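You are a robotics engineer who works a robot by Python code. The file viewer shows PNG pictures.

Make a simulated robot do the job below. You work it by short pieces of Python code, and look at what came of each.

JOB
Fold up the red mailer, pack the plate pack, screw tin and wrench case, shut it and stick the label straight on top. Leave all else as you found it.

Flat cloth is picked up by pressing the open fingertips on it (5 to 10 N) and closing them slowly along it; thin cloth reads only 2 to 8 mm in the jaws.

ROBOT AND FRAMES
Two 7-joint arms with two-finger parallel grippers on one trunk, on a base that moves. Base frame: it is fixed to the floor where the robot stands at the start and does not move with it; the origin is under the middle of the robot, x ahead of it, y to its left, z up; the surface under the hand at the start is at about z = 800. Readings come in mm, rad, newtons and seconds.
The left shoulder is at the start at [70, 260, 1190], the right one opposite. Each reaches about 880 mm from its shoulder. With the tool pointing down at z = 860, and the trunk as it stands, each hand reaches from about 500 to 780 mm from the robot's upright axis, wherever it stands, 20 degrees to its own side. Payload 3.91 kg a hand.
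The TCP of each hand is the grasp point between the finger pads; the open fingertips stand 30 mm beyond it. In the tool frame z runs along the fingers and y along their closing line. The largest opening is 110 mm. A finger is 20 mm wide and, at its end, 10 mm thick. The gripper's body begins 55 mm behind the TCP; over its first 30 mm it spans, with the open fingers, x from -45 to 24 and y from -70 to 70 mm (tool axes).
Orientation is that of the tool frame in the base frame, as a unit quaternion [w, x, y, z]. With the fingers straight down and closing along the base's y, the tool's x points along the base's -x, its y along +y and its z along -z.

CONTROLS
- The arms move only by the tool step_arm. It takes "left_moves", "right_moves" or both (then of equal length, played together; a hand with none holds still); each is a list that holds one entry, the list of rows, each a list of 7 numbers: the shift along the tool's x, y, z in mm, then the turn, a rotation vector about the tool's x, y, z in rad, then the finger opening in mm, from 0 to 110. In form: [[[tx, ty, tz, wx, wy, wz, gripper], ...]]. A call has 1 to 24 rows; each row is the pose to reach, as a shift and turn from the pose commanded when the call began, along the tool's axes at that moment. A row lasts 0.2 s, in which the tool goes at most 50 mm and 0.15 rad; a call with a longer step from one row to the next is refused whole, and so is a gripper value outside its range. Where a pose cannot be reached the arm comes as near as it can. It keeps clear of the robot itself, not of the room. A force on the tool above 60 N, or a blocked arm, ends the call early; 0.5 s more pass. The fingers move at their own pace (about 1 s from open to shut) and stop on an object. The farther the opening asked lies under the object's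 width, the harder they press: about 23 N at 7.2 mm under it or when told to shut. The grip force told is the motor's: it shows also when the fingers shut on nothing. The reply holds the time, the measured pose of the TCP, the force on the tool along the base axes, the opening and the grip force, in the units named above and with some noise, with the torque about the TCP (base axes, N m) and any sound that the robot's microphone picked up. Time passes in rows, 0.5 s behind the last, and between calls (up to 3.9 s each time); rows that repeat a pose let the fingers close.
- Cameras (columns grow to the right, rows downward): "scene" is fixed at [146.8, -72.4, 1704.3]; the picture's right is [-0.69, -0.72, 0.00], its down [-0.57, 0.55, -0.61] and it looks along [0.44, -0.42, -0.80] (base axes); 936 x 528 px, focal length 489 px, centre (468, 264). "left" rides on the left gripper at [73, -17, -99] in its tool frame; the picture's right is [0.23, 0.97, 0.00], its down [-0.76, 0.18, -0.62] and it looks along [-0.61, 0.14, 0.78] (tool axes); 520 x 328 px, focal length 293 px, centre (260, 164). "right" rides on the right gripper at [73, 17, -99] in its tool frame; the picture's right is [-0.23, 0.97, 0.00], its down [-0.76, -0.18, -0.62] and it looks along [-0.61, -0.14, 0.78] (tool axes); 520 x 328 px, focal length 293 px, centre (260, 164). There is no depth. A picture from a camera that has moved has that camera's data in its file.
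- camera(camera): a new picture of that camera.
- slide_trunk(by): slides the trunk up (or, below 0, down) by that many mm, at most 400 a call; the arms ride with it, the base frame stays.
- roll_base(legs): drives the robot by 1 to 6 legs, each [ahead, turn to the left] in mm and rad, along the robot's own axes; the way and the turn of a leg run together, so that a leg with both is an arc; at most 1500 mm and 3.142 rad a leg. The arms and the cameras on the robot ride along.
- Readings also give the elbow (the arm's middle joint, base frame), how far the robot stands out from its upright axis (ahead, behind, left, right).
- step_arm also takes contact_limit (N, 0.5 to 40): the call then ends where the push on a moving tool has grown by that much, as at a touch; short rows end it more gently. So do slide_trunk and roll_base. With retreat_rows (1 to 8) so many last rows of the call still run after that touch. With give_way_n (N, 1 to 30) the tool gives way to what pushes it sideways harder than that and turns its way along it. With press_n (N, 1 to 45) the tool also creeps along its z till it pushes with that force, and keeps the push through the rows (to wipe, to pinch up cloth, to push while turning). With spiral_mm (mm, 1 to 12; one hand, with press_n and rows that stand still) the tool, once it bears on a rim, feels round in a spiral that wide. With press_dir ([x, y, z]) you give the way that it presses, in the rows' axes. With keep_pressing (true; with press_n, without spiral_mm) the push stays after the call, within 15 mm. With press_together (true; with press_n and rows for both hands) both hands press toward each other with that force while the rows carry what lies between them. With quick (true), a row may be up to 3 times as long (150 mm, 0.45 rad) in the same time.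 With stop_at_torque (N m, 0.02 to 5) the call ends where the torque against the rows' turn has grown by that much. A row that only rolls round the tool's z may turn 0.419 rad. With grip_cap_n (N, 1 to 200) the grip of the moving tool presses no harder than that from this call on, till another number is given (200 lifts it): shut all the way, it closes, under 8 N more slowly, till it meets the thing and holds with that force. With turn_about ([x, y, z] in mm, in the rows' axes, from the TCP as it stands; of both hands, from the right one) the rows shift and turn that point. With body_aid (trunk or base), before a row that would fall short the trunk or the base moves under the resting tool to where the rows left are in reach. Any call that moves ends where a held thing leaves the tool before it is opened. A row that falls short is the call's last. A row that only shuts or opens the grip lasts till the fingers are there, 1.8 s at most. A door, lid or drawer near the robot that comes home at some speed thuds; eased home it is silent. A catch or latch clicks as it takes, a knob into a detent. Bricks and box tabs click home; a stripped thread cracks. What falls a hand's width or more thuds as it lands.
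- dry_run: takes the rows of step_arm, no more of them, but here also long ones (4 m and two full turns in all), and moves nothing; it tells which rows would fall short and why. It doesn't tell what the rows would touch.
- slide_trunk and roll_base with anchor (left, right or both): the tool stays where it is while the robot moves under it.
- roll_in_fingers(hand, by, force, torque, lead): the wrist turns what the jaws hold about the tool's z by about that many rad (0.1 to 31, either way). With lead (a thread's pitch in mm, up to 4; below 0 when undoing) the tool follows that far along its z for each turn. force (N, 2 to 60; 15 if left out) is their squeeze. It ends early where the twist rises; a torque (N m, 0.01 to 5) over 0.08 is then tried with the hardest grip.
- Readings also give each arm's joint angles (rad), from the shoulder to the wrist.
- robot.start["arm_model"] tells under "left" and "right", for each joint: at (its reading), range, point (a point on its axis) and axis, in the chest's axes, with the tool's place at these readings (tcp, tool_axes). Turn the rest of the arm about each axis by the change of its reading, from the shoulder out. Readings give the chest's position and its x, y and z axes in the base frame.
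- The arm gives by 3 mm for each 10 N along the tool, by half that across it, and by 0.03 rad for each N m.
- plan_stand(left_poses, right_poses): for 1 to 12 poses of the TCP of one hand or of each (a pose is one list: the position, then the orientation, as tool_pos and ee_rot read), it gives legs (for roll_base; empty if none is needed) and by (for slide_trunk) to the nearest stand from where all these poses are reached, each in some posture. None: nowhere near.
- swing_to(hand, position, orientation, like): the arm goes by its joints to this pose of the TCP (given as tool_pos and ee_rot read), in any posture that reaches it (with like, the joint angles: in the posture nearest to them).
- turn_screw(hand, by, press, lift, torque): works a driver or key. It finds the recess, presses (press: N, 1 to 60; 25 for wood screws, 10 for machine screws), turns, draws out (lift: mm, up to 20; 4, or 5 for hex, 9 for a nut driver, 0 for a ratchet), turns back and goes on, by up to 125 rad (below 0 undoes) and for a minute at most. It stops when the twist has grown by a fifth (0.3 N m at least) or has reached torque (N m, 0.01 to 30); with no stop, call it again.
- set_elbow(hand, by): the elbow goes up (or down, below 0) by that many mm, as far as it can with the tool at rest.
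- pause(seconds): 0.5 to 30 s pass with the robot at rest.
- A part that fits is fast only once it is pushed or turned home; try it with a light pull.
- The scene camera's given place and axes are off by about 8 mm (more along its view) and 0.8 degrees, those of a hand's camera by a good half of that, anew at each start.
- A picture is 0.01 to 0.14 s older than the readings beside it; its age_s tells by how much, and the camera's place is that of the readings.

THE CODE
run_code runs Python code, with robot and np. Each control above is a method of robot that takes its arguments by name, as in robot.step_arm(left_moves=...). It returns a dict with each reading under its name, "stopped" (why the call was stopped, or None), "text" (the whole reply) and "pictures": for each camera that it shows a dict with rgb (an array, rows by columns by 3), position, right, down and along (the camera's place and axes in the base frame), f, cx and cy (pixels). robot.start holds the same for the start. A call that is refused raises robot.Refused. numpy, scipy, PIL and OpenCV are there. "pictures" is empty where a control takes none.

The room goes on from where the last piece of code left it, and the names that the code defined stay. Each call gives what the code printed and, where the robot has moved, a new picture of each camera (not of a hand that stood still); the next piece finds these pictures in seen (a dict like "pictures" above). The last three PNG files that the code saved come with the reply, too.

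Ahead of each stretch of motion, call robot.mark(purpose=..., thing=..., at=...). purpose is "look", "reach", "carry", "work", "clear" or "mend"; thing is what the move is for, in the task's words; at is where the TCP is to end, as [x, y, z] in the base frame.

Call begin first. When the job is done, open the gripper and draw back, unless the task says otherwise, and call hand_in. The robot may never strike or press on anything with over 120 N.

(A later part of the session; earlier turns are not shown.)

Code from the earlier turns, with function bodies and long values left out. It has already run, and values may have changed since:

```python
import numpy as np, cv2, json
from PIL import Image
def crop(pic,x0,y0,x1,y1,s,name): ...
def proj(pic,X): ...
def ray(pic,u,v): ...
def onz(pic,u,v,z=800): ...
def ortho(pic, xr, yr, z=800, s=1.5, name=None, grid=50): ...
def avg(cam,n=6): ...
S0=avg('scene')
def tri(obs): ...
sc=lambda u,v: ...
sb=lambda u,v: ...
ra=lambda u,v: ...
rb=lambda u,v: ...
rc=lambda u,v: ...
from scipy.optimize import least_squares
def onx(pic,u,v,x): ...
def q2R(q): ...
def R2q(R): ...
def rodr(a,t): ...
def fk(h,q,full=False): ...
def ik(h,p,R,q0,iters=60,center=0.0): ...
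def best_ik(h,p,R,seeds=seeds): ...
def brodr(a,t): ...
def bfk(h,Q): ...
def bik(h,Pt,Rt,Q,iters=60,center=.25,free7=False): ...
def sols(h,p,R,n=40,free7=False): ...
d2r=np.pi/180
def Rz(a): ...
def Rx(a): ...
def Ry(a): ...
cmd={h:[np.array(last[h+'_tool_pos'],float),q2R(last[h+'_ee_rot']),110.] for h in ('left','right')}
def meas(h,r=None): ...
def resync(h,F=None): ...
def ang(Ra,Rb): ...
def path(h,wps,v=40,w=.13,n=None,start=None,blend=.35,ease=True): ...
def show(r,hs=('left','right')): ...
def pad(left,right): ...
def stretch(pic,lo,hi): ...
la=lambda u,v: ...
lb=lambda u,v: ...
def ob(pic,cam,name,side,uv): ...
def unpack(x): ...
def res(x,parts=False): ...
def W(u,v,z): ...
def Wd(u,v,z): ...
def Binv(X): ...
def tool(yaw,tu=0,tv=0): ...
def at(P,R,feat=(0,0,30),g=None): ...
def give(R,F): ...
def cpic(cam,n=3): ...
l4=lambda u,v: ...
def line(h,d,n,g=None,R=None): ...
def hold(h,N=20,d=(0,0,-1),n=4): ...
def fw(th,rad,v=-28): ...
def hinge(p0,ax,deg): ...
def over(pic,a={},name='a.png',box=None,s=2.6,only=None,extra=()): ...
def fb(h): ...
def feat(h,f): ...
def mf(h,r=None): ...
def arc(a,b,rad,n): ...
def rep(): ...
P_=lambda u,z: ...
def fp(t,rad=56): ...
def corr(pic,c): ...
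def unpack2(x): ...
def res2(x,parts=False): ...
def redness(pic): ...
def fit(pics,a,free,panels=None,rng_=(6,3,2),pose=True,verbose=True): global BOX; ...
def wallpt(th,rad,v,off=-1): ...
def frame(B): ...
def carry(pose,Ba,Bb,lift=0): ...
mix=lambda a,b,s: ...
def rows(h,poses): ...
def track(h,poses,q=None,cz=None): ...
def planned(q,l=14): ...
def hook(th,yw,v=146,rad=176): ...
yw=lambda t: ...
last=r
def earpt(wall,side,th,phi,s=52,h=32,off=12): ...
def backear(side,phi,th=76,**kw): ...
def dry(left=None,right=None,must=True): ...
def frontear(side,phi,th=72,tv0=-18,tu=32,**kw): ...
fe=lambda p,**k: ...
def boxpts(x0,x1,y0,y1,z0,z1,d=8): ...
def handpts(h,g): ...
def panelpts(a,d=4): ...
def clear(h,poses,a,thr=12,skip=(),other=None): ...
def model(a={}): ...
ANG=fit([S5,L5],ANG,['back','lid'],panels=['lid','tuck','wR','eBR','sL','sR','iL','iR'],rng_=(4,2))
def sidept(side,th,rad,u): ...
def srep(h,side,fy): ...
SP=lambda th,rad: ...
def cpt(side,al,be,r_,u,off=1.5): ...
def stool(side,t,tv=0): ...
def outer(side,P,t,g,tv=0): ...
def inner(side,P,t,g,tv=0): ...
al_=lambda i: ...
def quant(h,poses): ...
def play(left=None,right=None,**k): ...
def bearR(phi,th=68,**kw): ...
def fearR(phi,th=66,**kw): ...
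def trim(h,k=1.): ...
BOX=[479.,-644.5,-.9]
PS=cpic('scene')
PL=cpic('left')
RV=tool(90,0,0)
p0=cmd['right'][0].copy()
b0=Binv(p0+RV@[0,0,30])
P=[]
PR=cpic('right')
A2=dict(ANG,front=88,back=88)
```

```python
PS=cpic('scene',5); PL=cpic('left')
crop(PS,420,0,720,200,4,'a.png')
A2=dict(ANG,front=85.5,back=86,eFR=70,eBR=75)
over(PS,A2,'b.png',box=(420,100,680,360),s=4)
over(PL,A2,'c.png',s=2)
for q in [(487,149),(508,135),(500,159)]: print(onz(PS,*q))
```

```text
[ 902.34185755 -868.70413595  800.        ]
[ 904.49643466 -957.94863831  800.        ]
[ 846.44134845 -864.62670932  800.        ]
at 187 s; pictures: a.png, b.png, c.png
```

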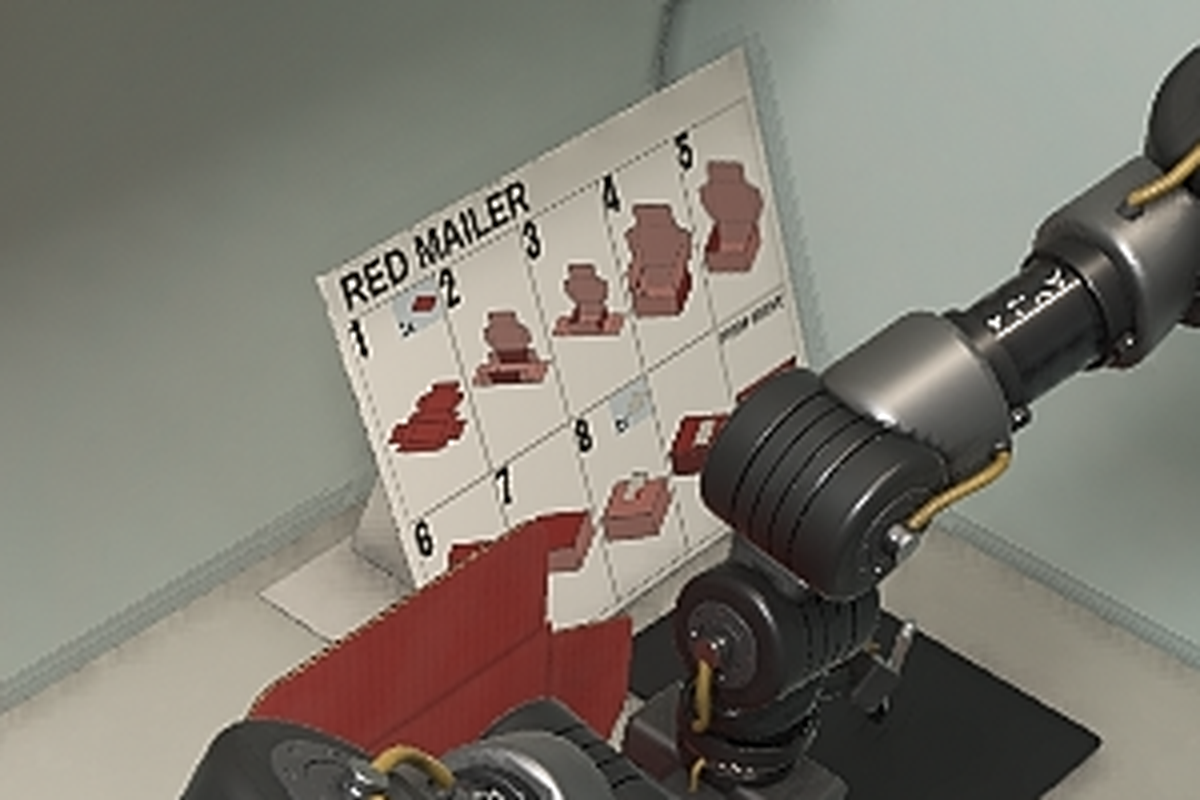

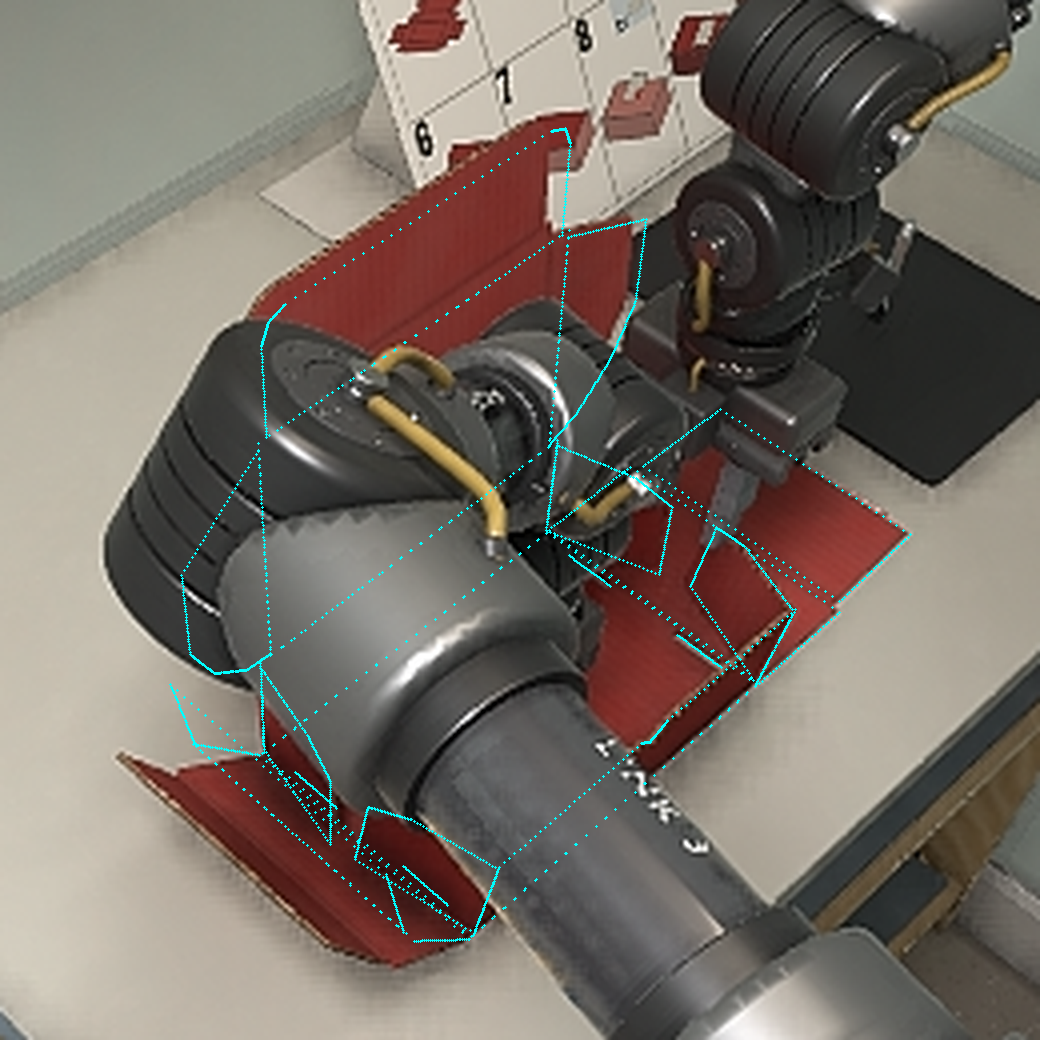

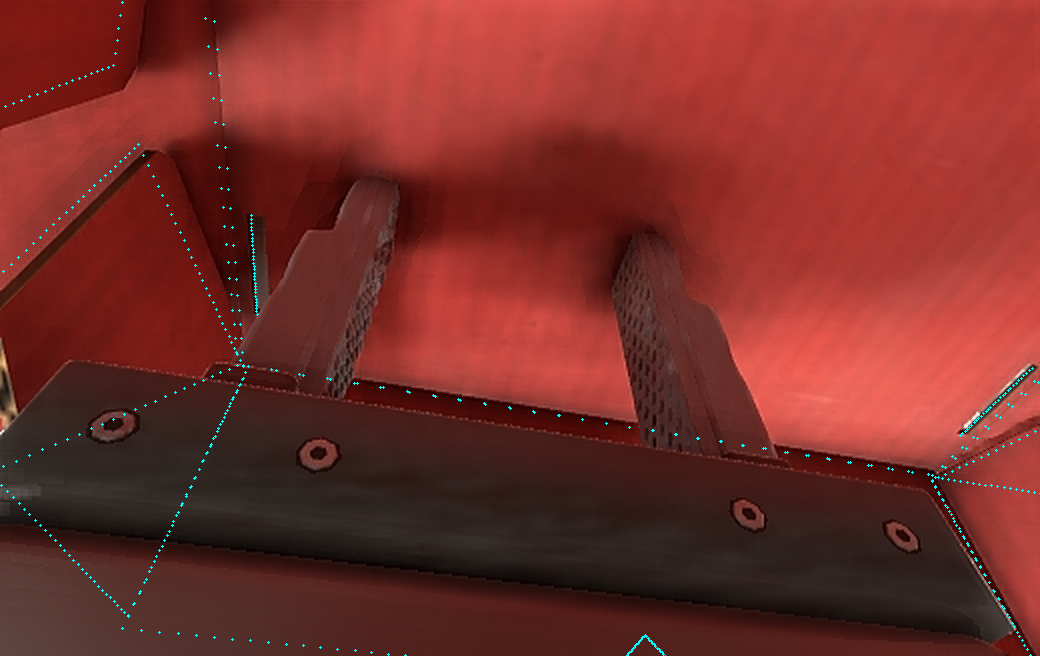

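```python
robot.mark(purpose='work',thing='right ears of the red mailer (draw in and hold the walls upright)',at=list(map(float,W(0,-104,100))))
p0=cmd['right'][0].copy()
P=[[p0+Wd(0,v,-dz),RV,g] for v,dz,g in ((3,0.5,30),(8,1,30),(14,1.5,26.5),(20,1.5,26.5),(26,1.5,26.5),(30,1.5,26.5),(31,1.5,26.5))]
r=play(right=P)
print(feat('right',(0,0,30)),fb('right'),fb('left'))
PR=cpic('right'); A2=dict(ANG,front=88,back=88,eFR=100,eBR=105); over(PR,A2,'a.png',s=2)
crop(S0,420,60,620,220,4,'b.png')
```

```text
t 188.4 stopped: None
  left [ 463.2 -593.9  833.4] err [-0.1  0.2  6.9] 0.003 F [0.2, 1.1, 19.6] T [0.2, -0.02, -0.03] gap 59.4 0.0 q [ 1.65 -0.11 -2.11  1.56 -1.02  0.09  0.08]
  right [ 478.1 -749.   899.6] err [ 0.7 -1.   3.9] 0.003 F [-0.3, -0.2, 11.6] T [-0.04, 0.04, 0.05] gap 24.7 0.0 q [ 1.75  0.39 -2.    1.9  -1.18  0.05  1.52]
   left_still pressing with : 22
   right joints allow a turn about the tool's z of : [1.396, -4.538]
[   0.8 -104.5   69.6] [-0.3 -0.2 11.6] [ 0.2  1.1 19.6]
at 188 s; pictures: scene, right, a.png, b.png
```

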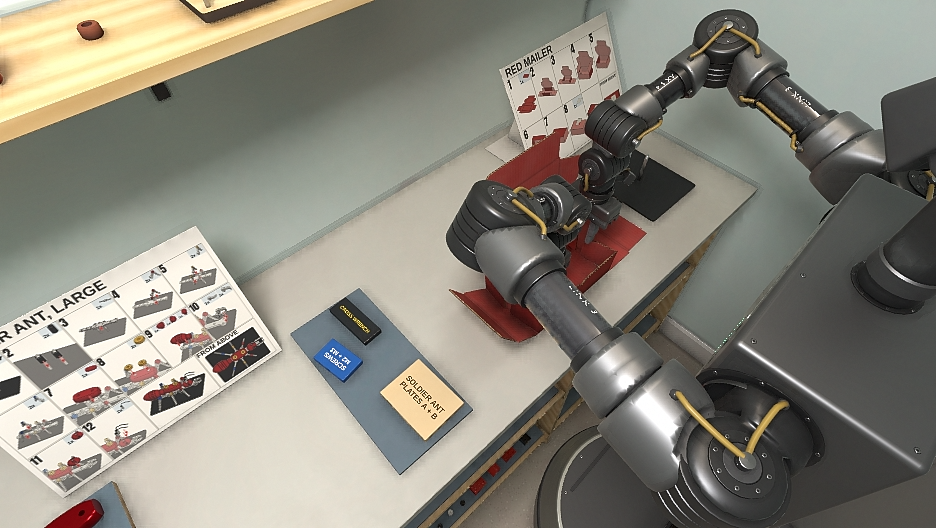

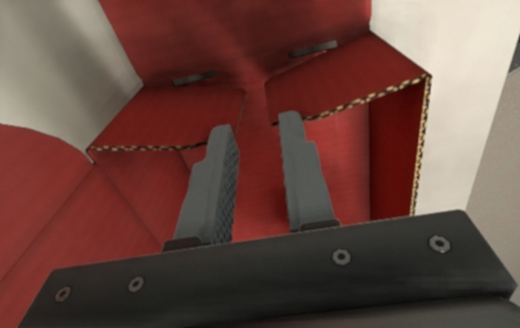

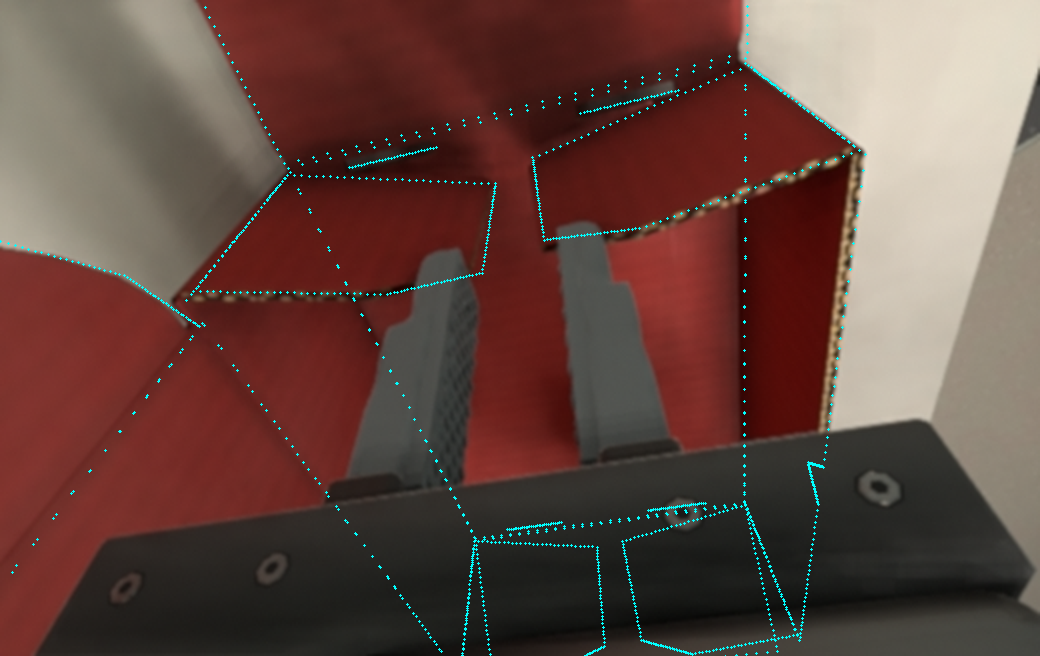

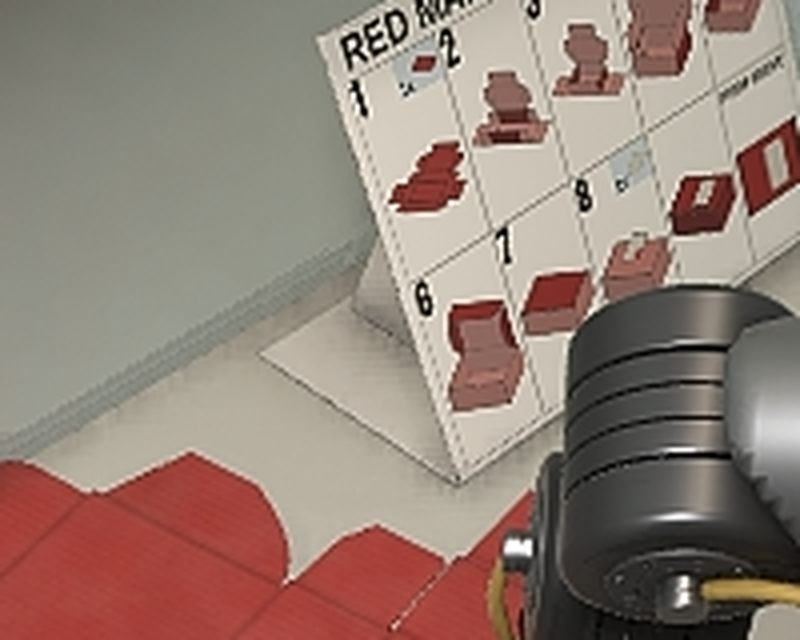

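```python
r=hold('right',22)
print(feat('right',(0,0,30)),mf('right'),mf('left'))
PS=cpic('scene',5); PR=cpic('right'); PL=cpic('left')
A2=dict(ANG,front=89,back=88,eFR=103,eBR=105,sL=28,iL=24,eFL=80,eBL=80)
A3=fit([PS],A2,['sL','iL'],panels=['sL','iL'],rng_=(8,4,2),pose=False)
over(PS,A3,'b.png',box=(420,100,680,360),s=4); over(PR,A3,'a.png',s=2); over(PL,A3,'c.png',s=2)
```

```text
t 189.5 stopped: None
  left [ 463.1 -593.9  833.4] err [-0.2  0.2  6.9] 0.004 F [3.1, -2.0, 21.4] T [0.24, -0.06, -0.06] gap 59.4 0.1 q [ 1.65 -0.11 -2.11  1.56 -1.02  0.08  0.08]
  right [ 477.3 -746.3  898.2] err [-0.1  0.2  6.1] 0.0 F [-0.5, 1.6, 20.3] T [0.0, 0.03, 0.03] gap 22.8 0.0 q [ 1.74  0.39 -2.    1.9  -1.18  0.04  1.51]
   left_mean force : [2.28, -0.39, 21.41]
   left_still pressing with : 22
   right_mean force : [0.28, 0.82, 17.45]
   right_still pressing with : 22
   right joints allow a turn about the tool's z of : [1.571, -4.538]
[  -0.1 -101.6   68.2] [ 0.3  0.8 17.4] [ 2.3 -0.4 21.4]
fit [ 479.  -644.5   -0.9] {'front': 89, 'back': 88, 'lid': np.float64(-1.5), 'wL': np.float64(13.1), 'eBL': 80, 'eFL': 80, 'sL': np.float64(23.3), 'iL': np.float64(228.8), 'eBR': 105, 'eFR': 103} n [61] med 0.25
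at 189 s; pictures: scene, b.png, a.png, c.png
```

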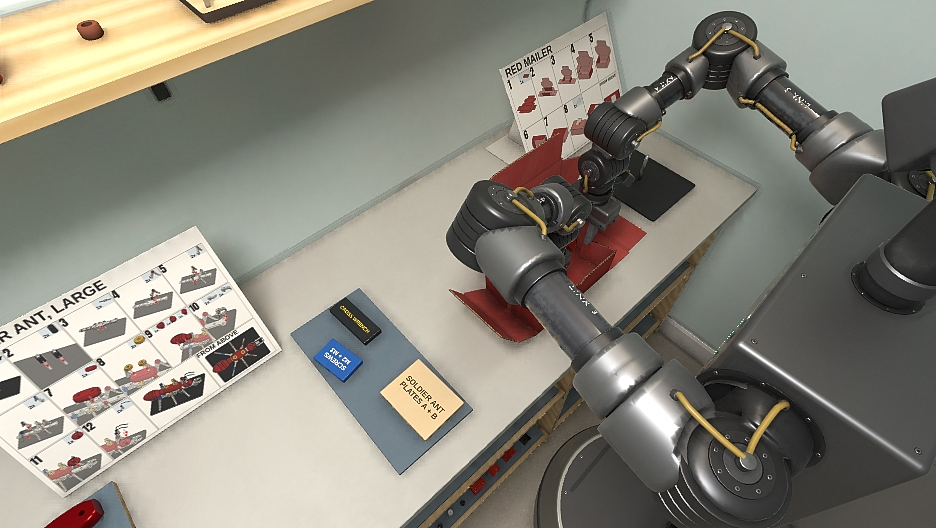

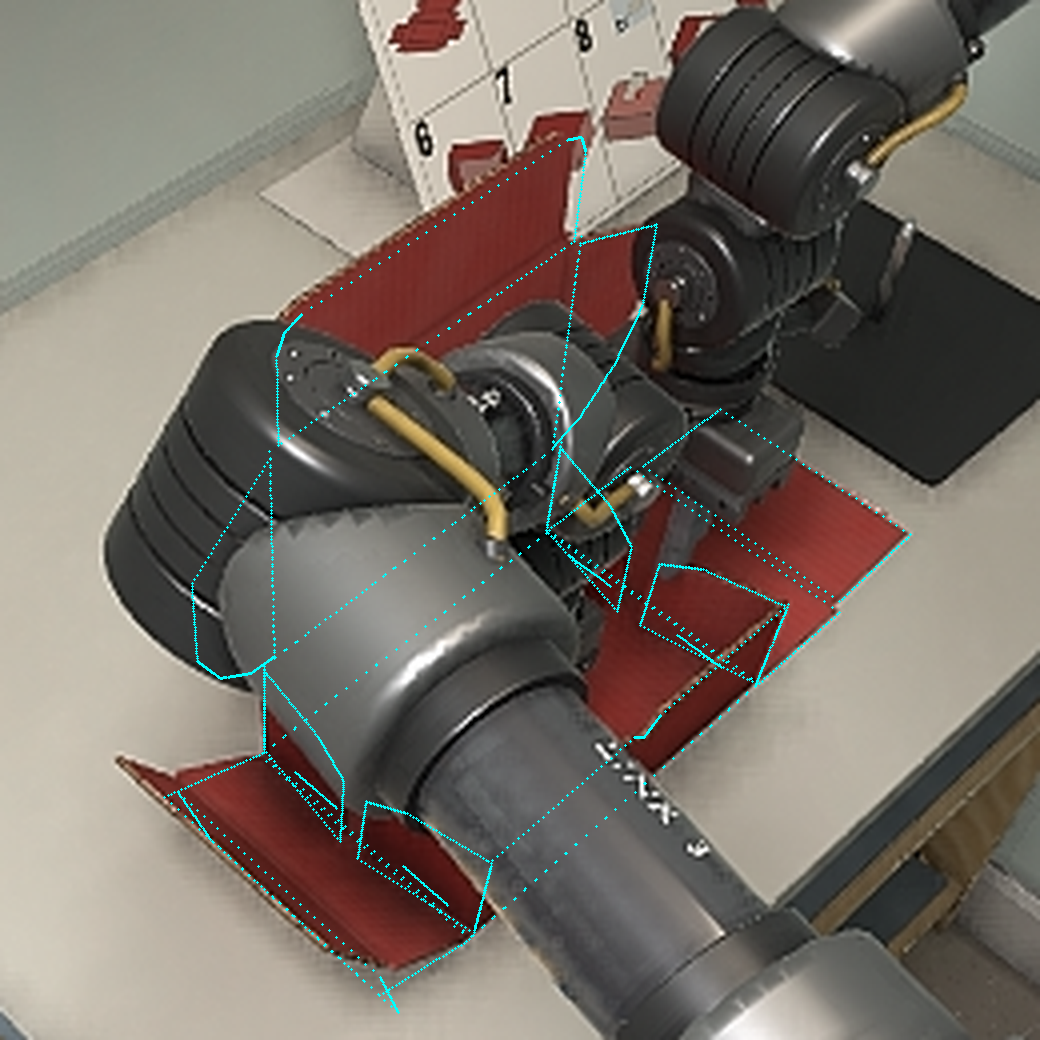

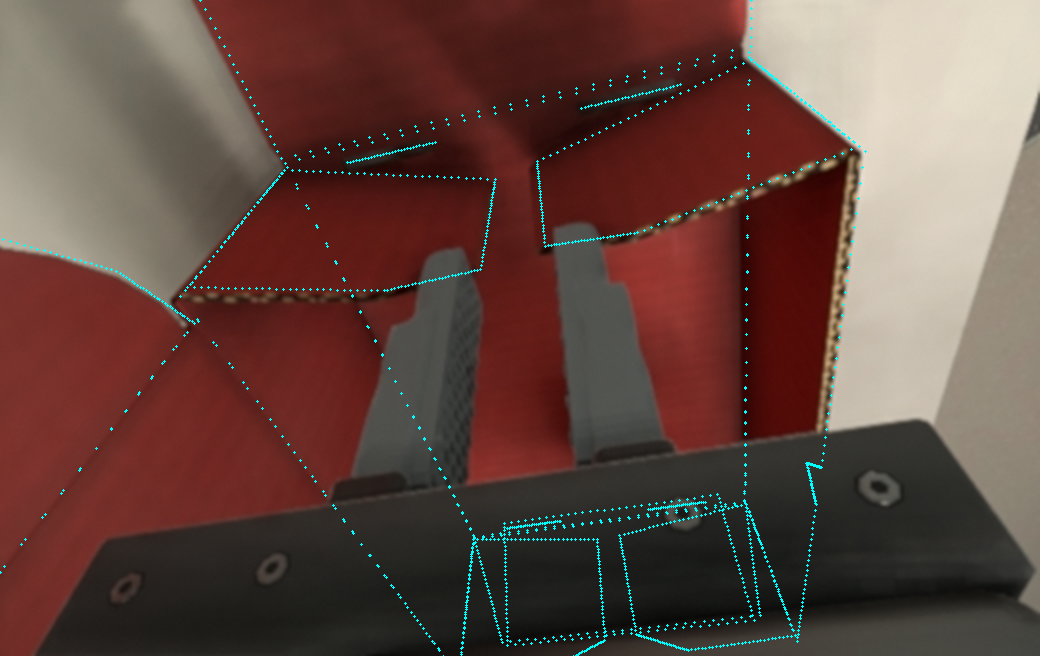

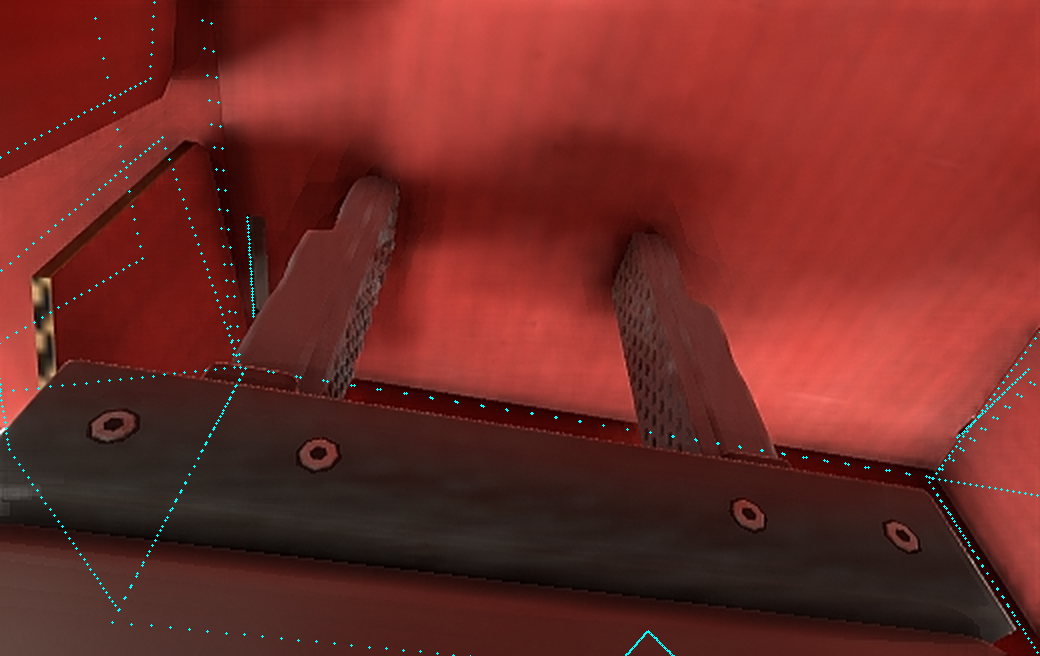

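```python
obs={'tipB':(449.5,290),'wB':(464.2,293),'wF':(518,342)}
def rs(x):
    m=model(dict(sL=x[0],iL=x[1]))
    return np.r_[proj(PS,W(*m['iL'][2]))-obs['tipB'],proj(PS,W(*m['sL'][2]))-obs['wB'],proj(PS,W(*m['sL'][1]))-obs['wF']]
s_=least_squares(rs,[25,25]); print(s_.x,s_.fun.round(1))
ANG.update(front=89,back=87,eFR=103,eBR=105,sL=s_.x[0],iL=s_.x[1],eFL=84,eBL=84)
over(PS,ANG,'b.png',box=(420,220,580,360),s=6,only=['sL','iL','eFL','eBL','wL'])
for bk in (87,84,82,80): print(bk,model(dict(ANG,back=bk))['wL'].round(0).tolist())
```

```text
[36.27198195 20.047698  ] [-0.9 -0.7 -0.1  0.   0.6  0.5]
87 [[84.0, 112.0, 81.0], [79.0, 134.0, 91.0], [75.0, 161.0, 115.0], [74.0, 179.0, 148.0], [78.0, 179.0, 204.0], [95.0, 112.0, 228.0]]
84 [[88.0, 112.0, 81.0], [84.0, 134.0, 91.0], [81.0, 161.0, 115.0], [81.0, 179.0, 148.0], [89.0, 179.0, 204.0], [107.0, 112.0, 227.0]]
82 [[91.0, 112.0, 81.0], [87.0, 134.0, 90.0], [85.0, 161.0, 115.0], [86.0, 179.0, 148.0], [96.0, 179.0, 203.0], [115.0, 112.0, 226.0]]
80 [[93.0, 112.0, 80.0], [90.0, 134.0, 90.0], [89.0, 161.0, 115.0], [91.0, 179.0, 147.0], [103.0, 179.0, 203.0], [123.0, 112.0, 224.0]]
at 189 s; pictures: b.png
```

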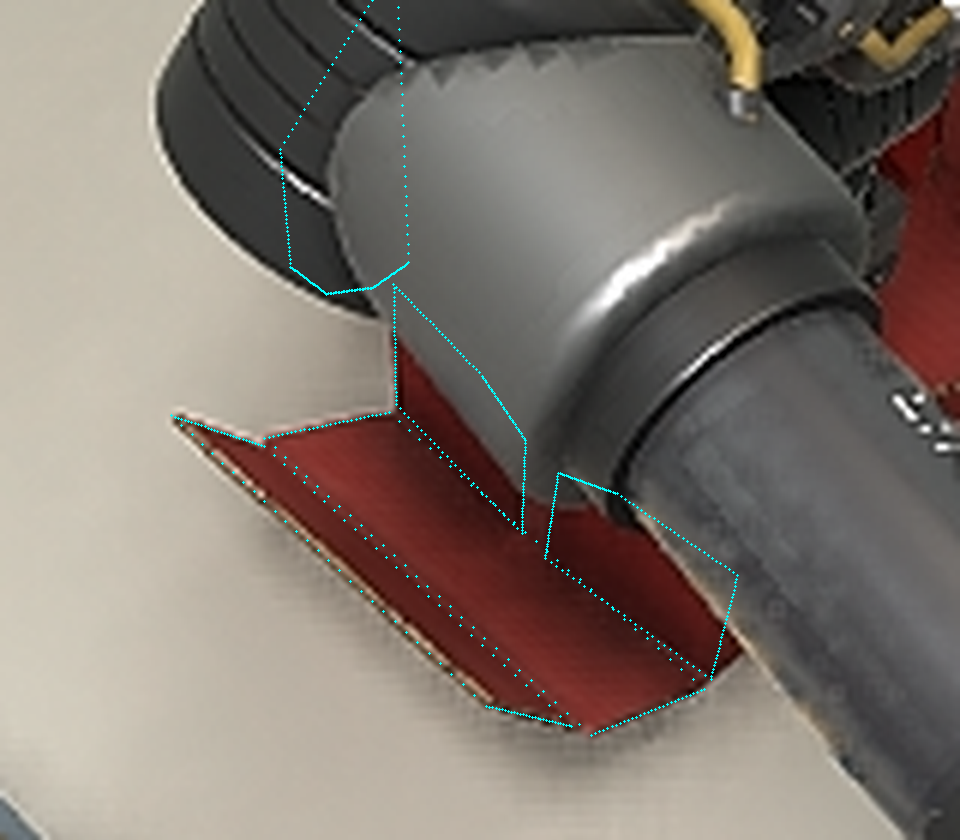

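```python
U=-10; TV=-12
def spose(side,al,be,t,g=None,r_=56,off=0,vout=None,U=U,tv=TV):
    ga=al+be; o=1.5+off+max(0,9*np.sin((t+ga)*d2r))*(t+ga<180)
    P=cpt(side,al,be,r_,U,o)
    if g is None: g=(vout-side*Binv(P)[1])/np.cos(t*d2r)
    return inner(side,P,t,max(g,0),tv)
def rollrows(side,keys,**k):
    return [spose(side,a,b,t,g=g,vout=vo,**k) for a,b,t,g,vo in keys]
KA=[(36,20,42,24,None),(41,21,42,28,None),(49,22,42,36,None),(58,23,42,44,None),(67,24,42,52,None),(76,25,42,58,None),(84,27,42,62,None),(90,30,42,66,None)]
KB=[(90,38,41,None,150),(90,48,39,None,143),(90,58,36,None,138),(90,68,33,None,134),(90,78,29,None,131),(90,88,25,None,129),(90,98,21,None,127)]
KC=[(90,108,18,None,126),(90,118,15,None,125.5),(90,128,12,None,125.5),(90,138,9,None,125.5),(90,148,6,None,125.5),(90,158,3,None,125.5),(90,166,1,None,125.5),(90,173,0,None,125.5)]
KK=KA+KB+KC
RP=rollrows(1,KK)
for k,p in zip(KK,RP): print(k[:3],'in',Binv(p[0]+p[1]@[0,p[2]/2,30]).round(0),'out',Binv(p[0]+p[1]@[0,-p[2]/2,30]).round(0),round(p[2],1))
oth=('right',[*meas('right'),23])
clear('left',RP,lambda i:dict(ANG,sL=KK[i][0],iL=KK[i][1],eFL=90,eBL=90),thr=20,skip=[('f','iL'),('f','sL')],other=oth)
resync('left',last['left_force'])
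pre=spose(1,36,20,42,24,off=8)
up=at(W(-17,60,60),stool(1,5,-9),g=45)
up2=at(W(-12,130,125),stool(1,18,-12),g=30)
up3=at(W(-10,235,150),stool(1,34,-12),g=24)
up4=(pre[0]-pre[1]@[0,0,38]+Wd(0,4,-2),pre[1],24)
AP=path('left',[up,up2,up3,up4,pre],v=36)
print(len(AP)); clear('left',AP,ANG,thr=20,other=oth)
dry(AP+RP)
```

```text
(36, 20, 42) in [-10. 231.  93.] out [-10. 248.  77.] 24
(41, 21, 42) in [-10. 221. 102.] out [-10. 242.  84.] 28
(49, 22, 42) in [-10. 205. 116.] out [-10. 232.  92.] 36
(58, 23, 42) in [-10. 184. 128.] out [-10. 217.  98.] 44
(67, 24, 42) in [-10. 162. 136.] out [-10. 201. 101.] 52
(76, 25, 42) in [-10. 138. 140.] out [-10. 181. 101.] 58
(84, 27, 42) in [-10. 116. 140.] out [-10. 162.  98.] 62
(90, 30, 42) in [-10.  97. 136.] out [-10. 146.  92.] 66
(90, 38, 41) in [-10.  89. 132.] out [-10. 150.  79.] 80.7
(90, 48, 39) in [-10.  80. 124.] out [-10. 143.  73.] 80.9
(90, 58, 36) in [-10.  73. 116.] out [-10. 138.  69.] 80.1
(90, 68, 33) in [-10.  68. 107.] out [-10. 134.  64.] 78.7
(90, 78, 29) in [-10.  64.  97.] out [-10. 131.  60.] 76.1
(90, 88, 25) in [-10.  63.  87.] out [-10. 129.  56.] 73.3
(90, 98, 21) in [-10.  62.  77.] out [-10. 127.  52.] 69.2
(90, 108, 18) in [-10.  64.  67.] out [-10. 126.  47.] 65.3
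(90, 118, 15) in [-10.  67.  57.] out [-10. 126.  42.] 60.4
(90, 128, 12) in [-10.  72.  49.] out [-10. 125.  37.] 54.7
(90, 138, 9) in [-10.  78.  41.] out [-10. 125.  33.] 47.9
(90, 148, 6) in [-10.  86.  34.] out [-10. 126.  30.] 40.1
(90, 158, 3) in [-10.  94.  29.] out [-10. 125.  27.] 31.5
(90, 166, 1) in [-10. 101.  26.] out [-10. 125.  25.] 24.2
(90, 173, 0) in [-10. 108.  24.] out [-10. 125.  24.] 17.5
clear: {('cam', 'wL'): (9.2, 15), ('f-', 'eFL'): (5.3, 16), ('f-', 'eBL'): (8.8, 22), ('body', 'iL'): (18.3, 22), ('f+', 'eFL'): (12.0, 22), ('f+', 'eBL'): (13.8, 22), ('body', 'sL'): (18.3, 22), ('f+', 'base'): (19.8, 22), ('f-', 'base'): (20.0, 22)}
13
clear: {('body', 'eFL'): (17.5, 0), ('cam', 'lid'): (3.8, 0), ('cam', 'wL'): (16.4, 1), ('f+', 'base'): (6.9, 0), ('f+', 'table'): (8.8, 0), ('f-', 'base'): (5.7, 0), ('f-', 'table'): (7.7, 0), ('f-', 'eFL'): (9.9, 3), ('f-', 'iL'): (13.8, 8), ('f+', 'iL'): (6.1, 12)}
DRY every row is in reach
at 189 s; pictures: scene
```

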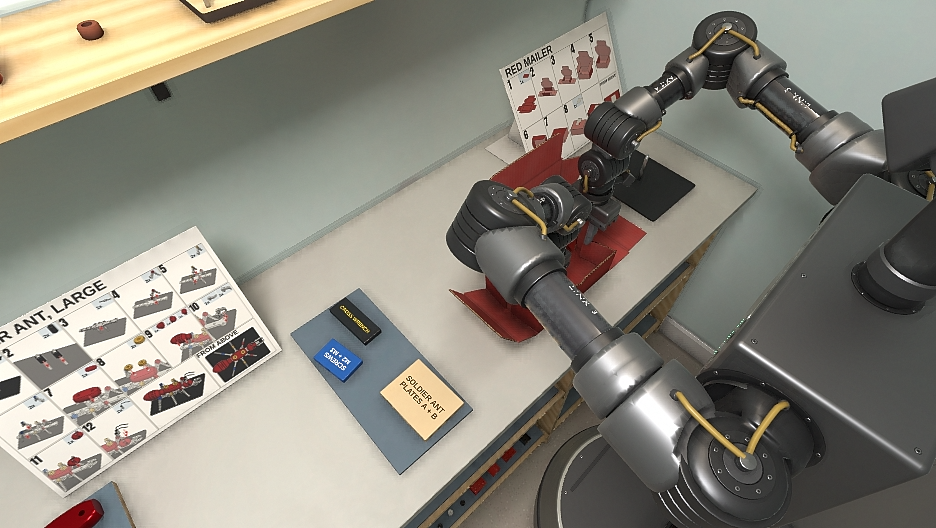

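```python
up=at(W(-22,58,68),stool(1,5,-8),g=45)
up2=at(W(-16,125,135),stool(1,18,-12),g=30)
up3=at(W(-10,238,158),stool(1,34,-12),g=24)
AP=path('left',[up,up2,up3,up4,pre],v=36)
clear('left',AP,ANG,thr=20,other=oth)
robot.mark(purpose='reach',thing='left side wall of the red mailer',at=list(map(float,pre[0])))
r=play(left=AP)
print(feat('left',(0,12,30)),fb('left'),fb('right'))
PS=cpic('scene',5); PL=cpic('left'); PR=cpic('right')
over(PS,ANG,'b.png',box=(400,100,680,380),s=4); over(PL,ANG,'c.png',s=2)
```

```text
clear: {('body', 'eFL'): (17.6, 0), ('cam', 'lid'): (3.3, 0), ('f+', 'base'): (6.4, 0), ('f+', 'table'): (8.4, 0), ('f-', 'base'): (5.5, 0), ('f-', 'table'): (7.5, 0), ('cam', 'wL'): (19.3, 1), ('f-', 'eFL'): (16.2, 3), ('f-', 'iL'): (19.6, 8), ('f+', 'iL'): (6.1, 13)}
t 193.3 stopped: None
  left [ 468.1 -377.7  898.3] err [ 1.2  0.7 -3.6] 0.011 F [0.4, 0.4, -1.1] T [-0.03, 0.02, 0.01] gap 23.7 0.1 q [ 1.57  0.97 -2.01  2.04 -0.45  0.05 -0.55]
  right [ 477.3 -744.8  897.4] err [-0.1  1.7  5.3] 0.003 F [-2.8, 3.1, 22.2] T [0.04, 0.05, 0.05] gap 22.3 0.1 q [ 1.74  0.39 -1.99  1.9  -1.18  0.04  1.51]
   right_still pressing with : 22
   left joints allow a turn about the tool's z of : [2.443, -3.491]
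[ -9.2 237.9  84.6] [ 0.4  0.4 -1.1] [-2.8  3.1 22.2]
at 193 s; pictures: scene, left, b.png, c.png
```

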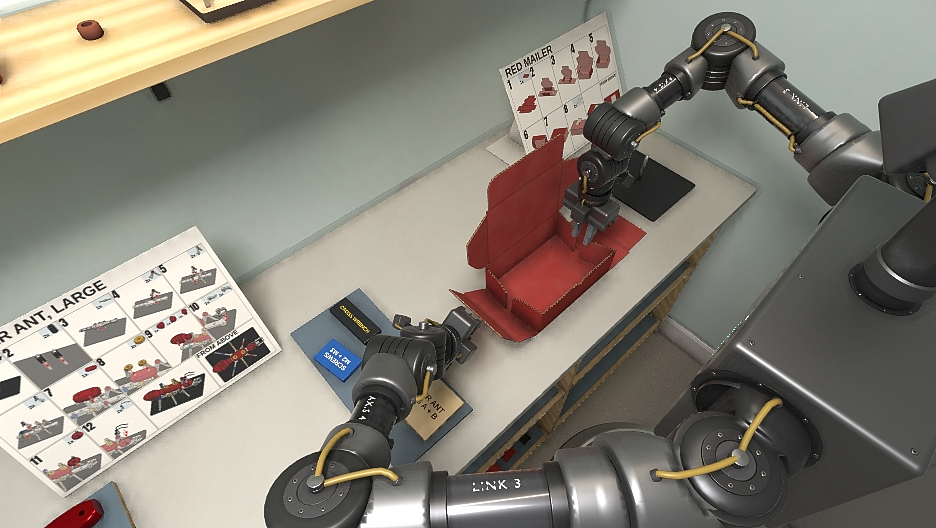

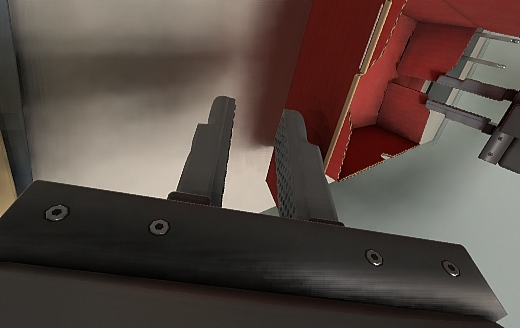

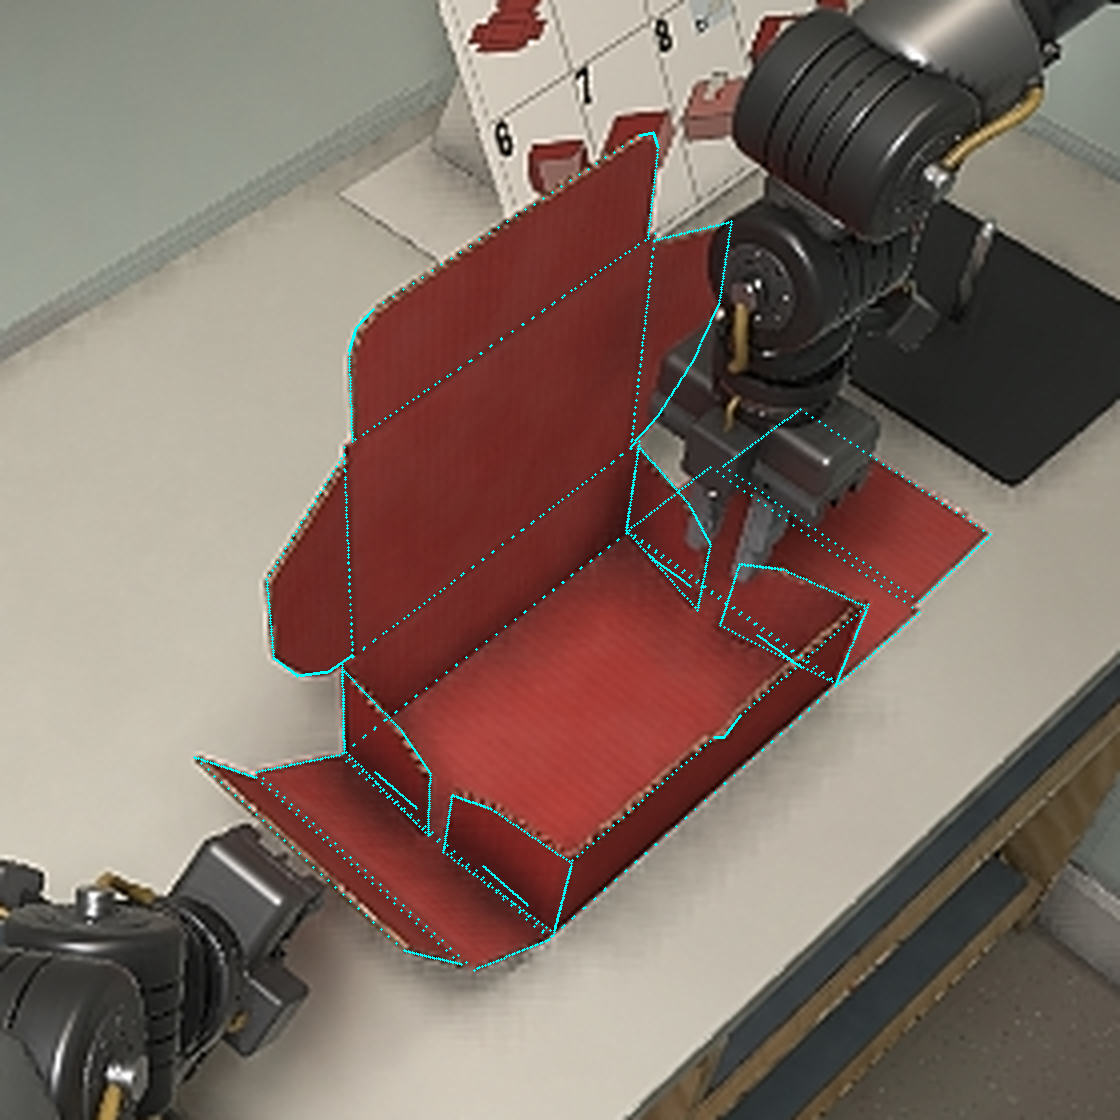

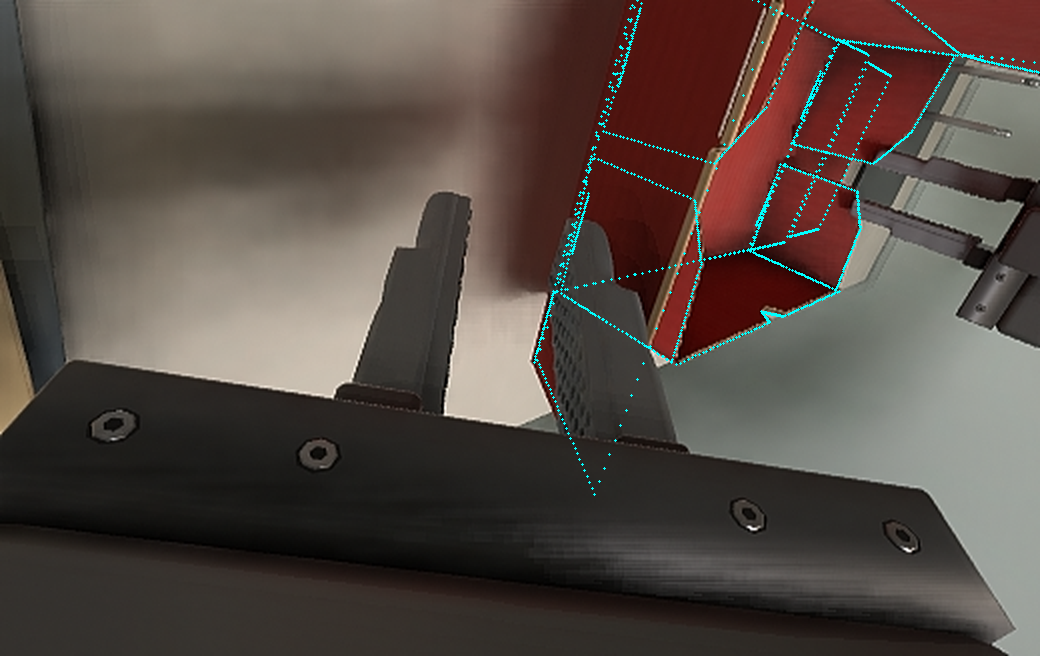

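```python
B0_=list(BOX)
A3=fit([PS,PL],ANG,['back','lid','wL','tuck','sL','front'],panels=['back','lid','wL','tuck','sL','front','base','sR','iR'],rng_=(3,2,1.5),pose=True)
print(model(A3)['wL'].round(1).tolist(), model(A3)['iL'].round(1).tolist())
over(PS,A3,'b.png',box=(440,130,640,350),s=5); over(PL,A3,'c.png',s=2,only=['iL','sL','front'])
```

```text
fit [ 479.7 -644.7   -0.8] {'front': np.float64(90.7), 'back': np.float64(89.8), 'lid': np.float64(-5.1), 'wL': np.float64(11.2), 'eBL': 84, 'eFL': 84, 'sL': np.float64(35.1), 'iL': np.float64(20.0), 'eBR': 105, 'eFR': 103, 'tuck': np.float64(-0.3)} n [234, 23] med 0.15
[[79.9, 112.5, 81.5], [76.4, 134.6, 90.9], [73.4, 161.1, 115.2], [72.9, 179.0, 147.6], [78.1, 179.0, 203.9], [93.6, 112.5, 227.9]] [[-75.0, 191.4, 51.3], [-73.0, 234.5, 113.3], [73.0, 234.5, 113.3], [75.0, 191.4, 51.3]]
at 193 s; pictures: b.png, c.png
```

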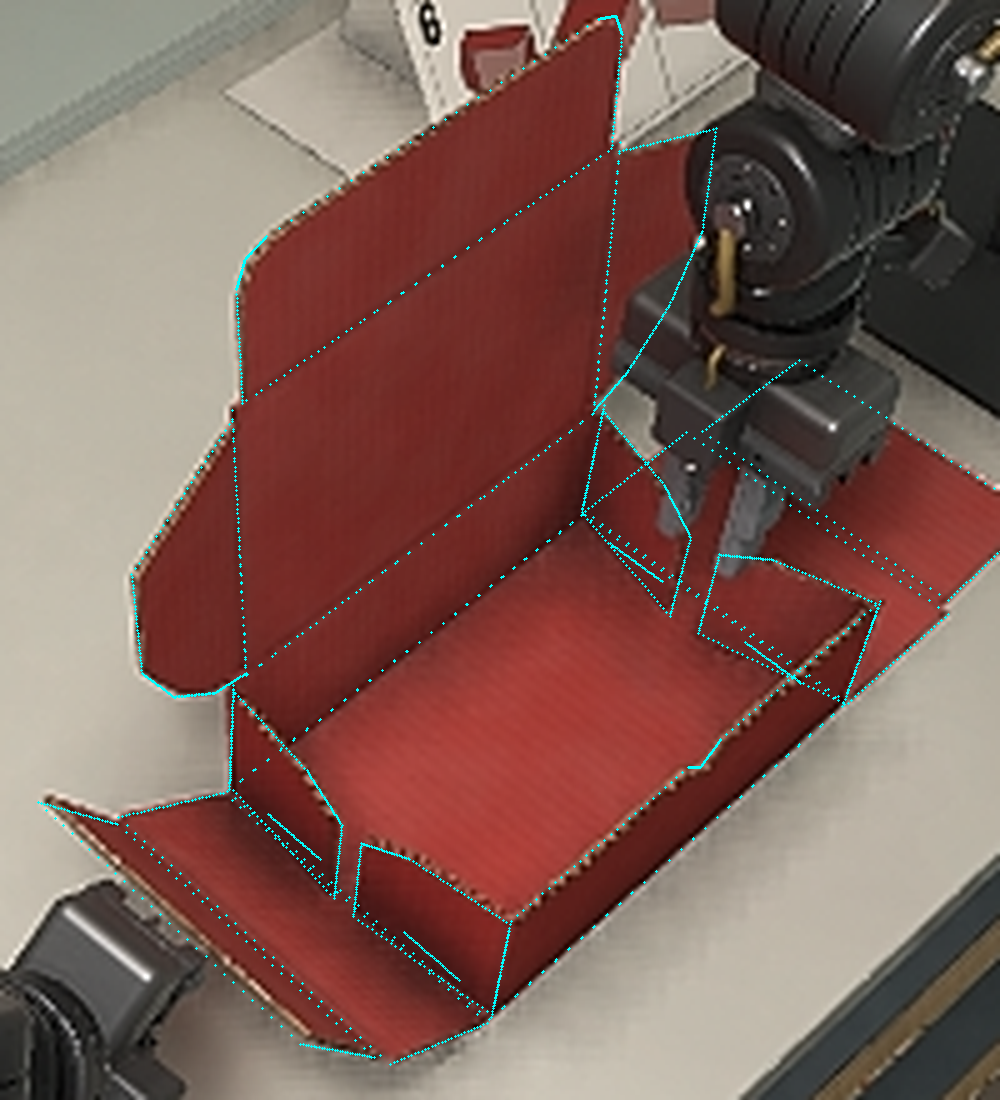

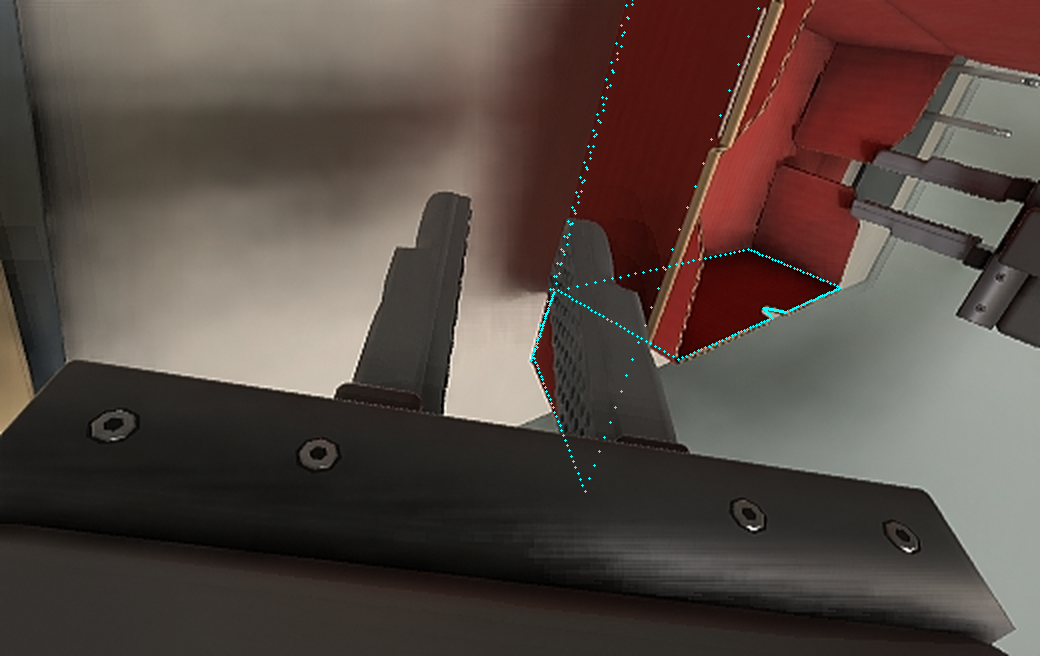

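```python
ANG.update({k:float(v) for k,v in A3.items()})
trim('left'); 
RP=rollrows(1,KK)
pR=cmd['right'][0].copy(); RR=cmd['right'][1].copy()
rr=[[pR+[0,0,z],RR,g] for z,g in ((3,26.5),(6.5,31.5),(8.5,31.5),(8.5,31.5))]
ll=[spose(1,36,20,42,24,off=3),spose(1,38,20,42,24),RP[1],RP[2]]
robot.mark(purpose='work',thing='left side wall of the red mailer (raise)',at=list(map(float,RP[7][0])))
r=play(left=ll,right=rr)
print(feat('left',(0,RP[2][2]/2,30)),fb('left'),feat('right',(0,0,30)),fb('right'))
PS=cpic('scene',5); PL=cpic('left'); PR=cpic('right')
A3=fit([PS],dict(ANG,sL=49,iL=22,back=87.5),['back','wL'],panels=['back','lid','wL','tuck','front','base','sR','iR'],rng_=(4,2,1.5),pose=True)
print(model(A3)['wL'].round(1).tolist())
over(PS,A3,'b.png',box=(440,130,640,350),s=5); over(PR,A3,'c.png',s=2)
```

```text
t 195.1 stopped: None
  left [ 469.4 -406.   924. ] err [ 2.6  0.5 -1.4] 0.007 F [0.2, 1.0, -0.2] T [0.02, -0.02, 0.02] gap 35.7 0.0 q [ 1.61  0.92 -1.98  2.1  -0.48 -0.01 -0.44]
  right [ 477.5 -745.9  903. ] err [0.1 0.6 2.4] 0.008 F [-1.2, 2.1, 11.9] T [-0.04, 0.01, 0.0] gap 30.0 0.1 q [ 1.76  0.39 -1.99  1.9  -1.19  0.06  1.52]
   left joints allow a turn about the tool's z of : [2.618, -3.491]
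   right joints allow a turn about the tool's z of : [1.396, -4.538]
[ -7.5 205.5 114.3] [ 0.2  1.  -0.2] [  -0.8 -101.2   73. ] [-1.2  2.1 11.9]
fit [ 479.6 -644.6   -0.8] {'front': 90.7, 'back': np.float64(86.3), 'lid': -5.1, 'wL': np.float64(11.2), 'eBL': 84.0, 'eFL': 84.0, 'sL': 49, 'iL': 22, 'eBR': 105.0, 'eFR': 103.0, 'tuck': -0.3} n [213] med 0.12
[[84.8, 112.5, 81.3], [81.9, 134.6, 90.9], [80.4, 161.1, 115.4], [81.9, 179.0, 147.8], [90.7, 179.0, 203.6], [107.5, 112.5, 226.5]]
at 195 s; pictures: scene, right, left, b.png, c.png
```

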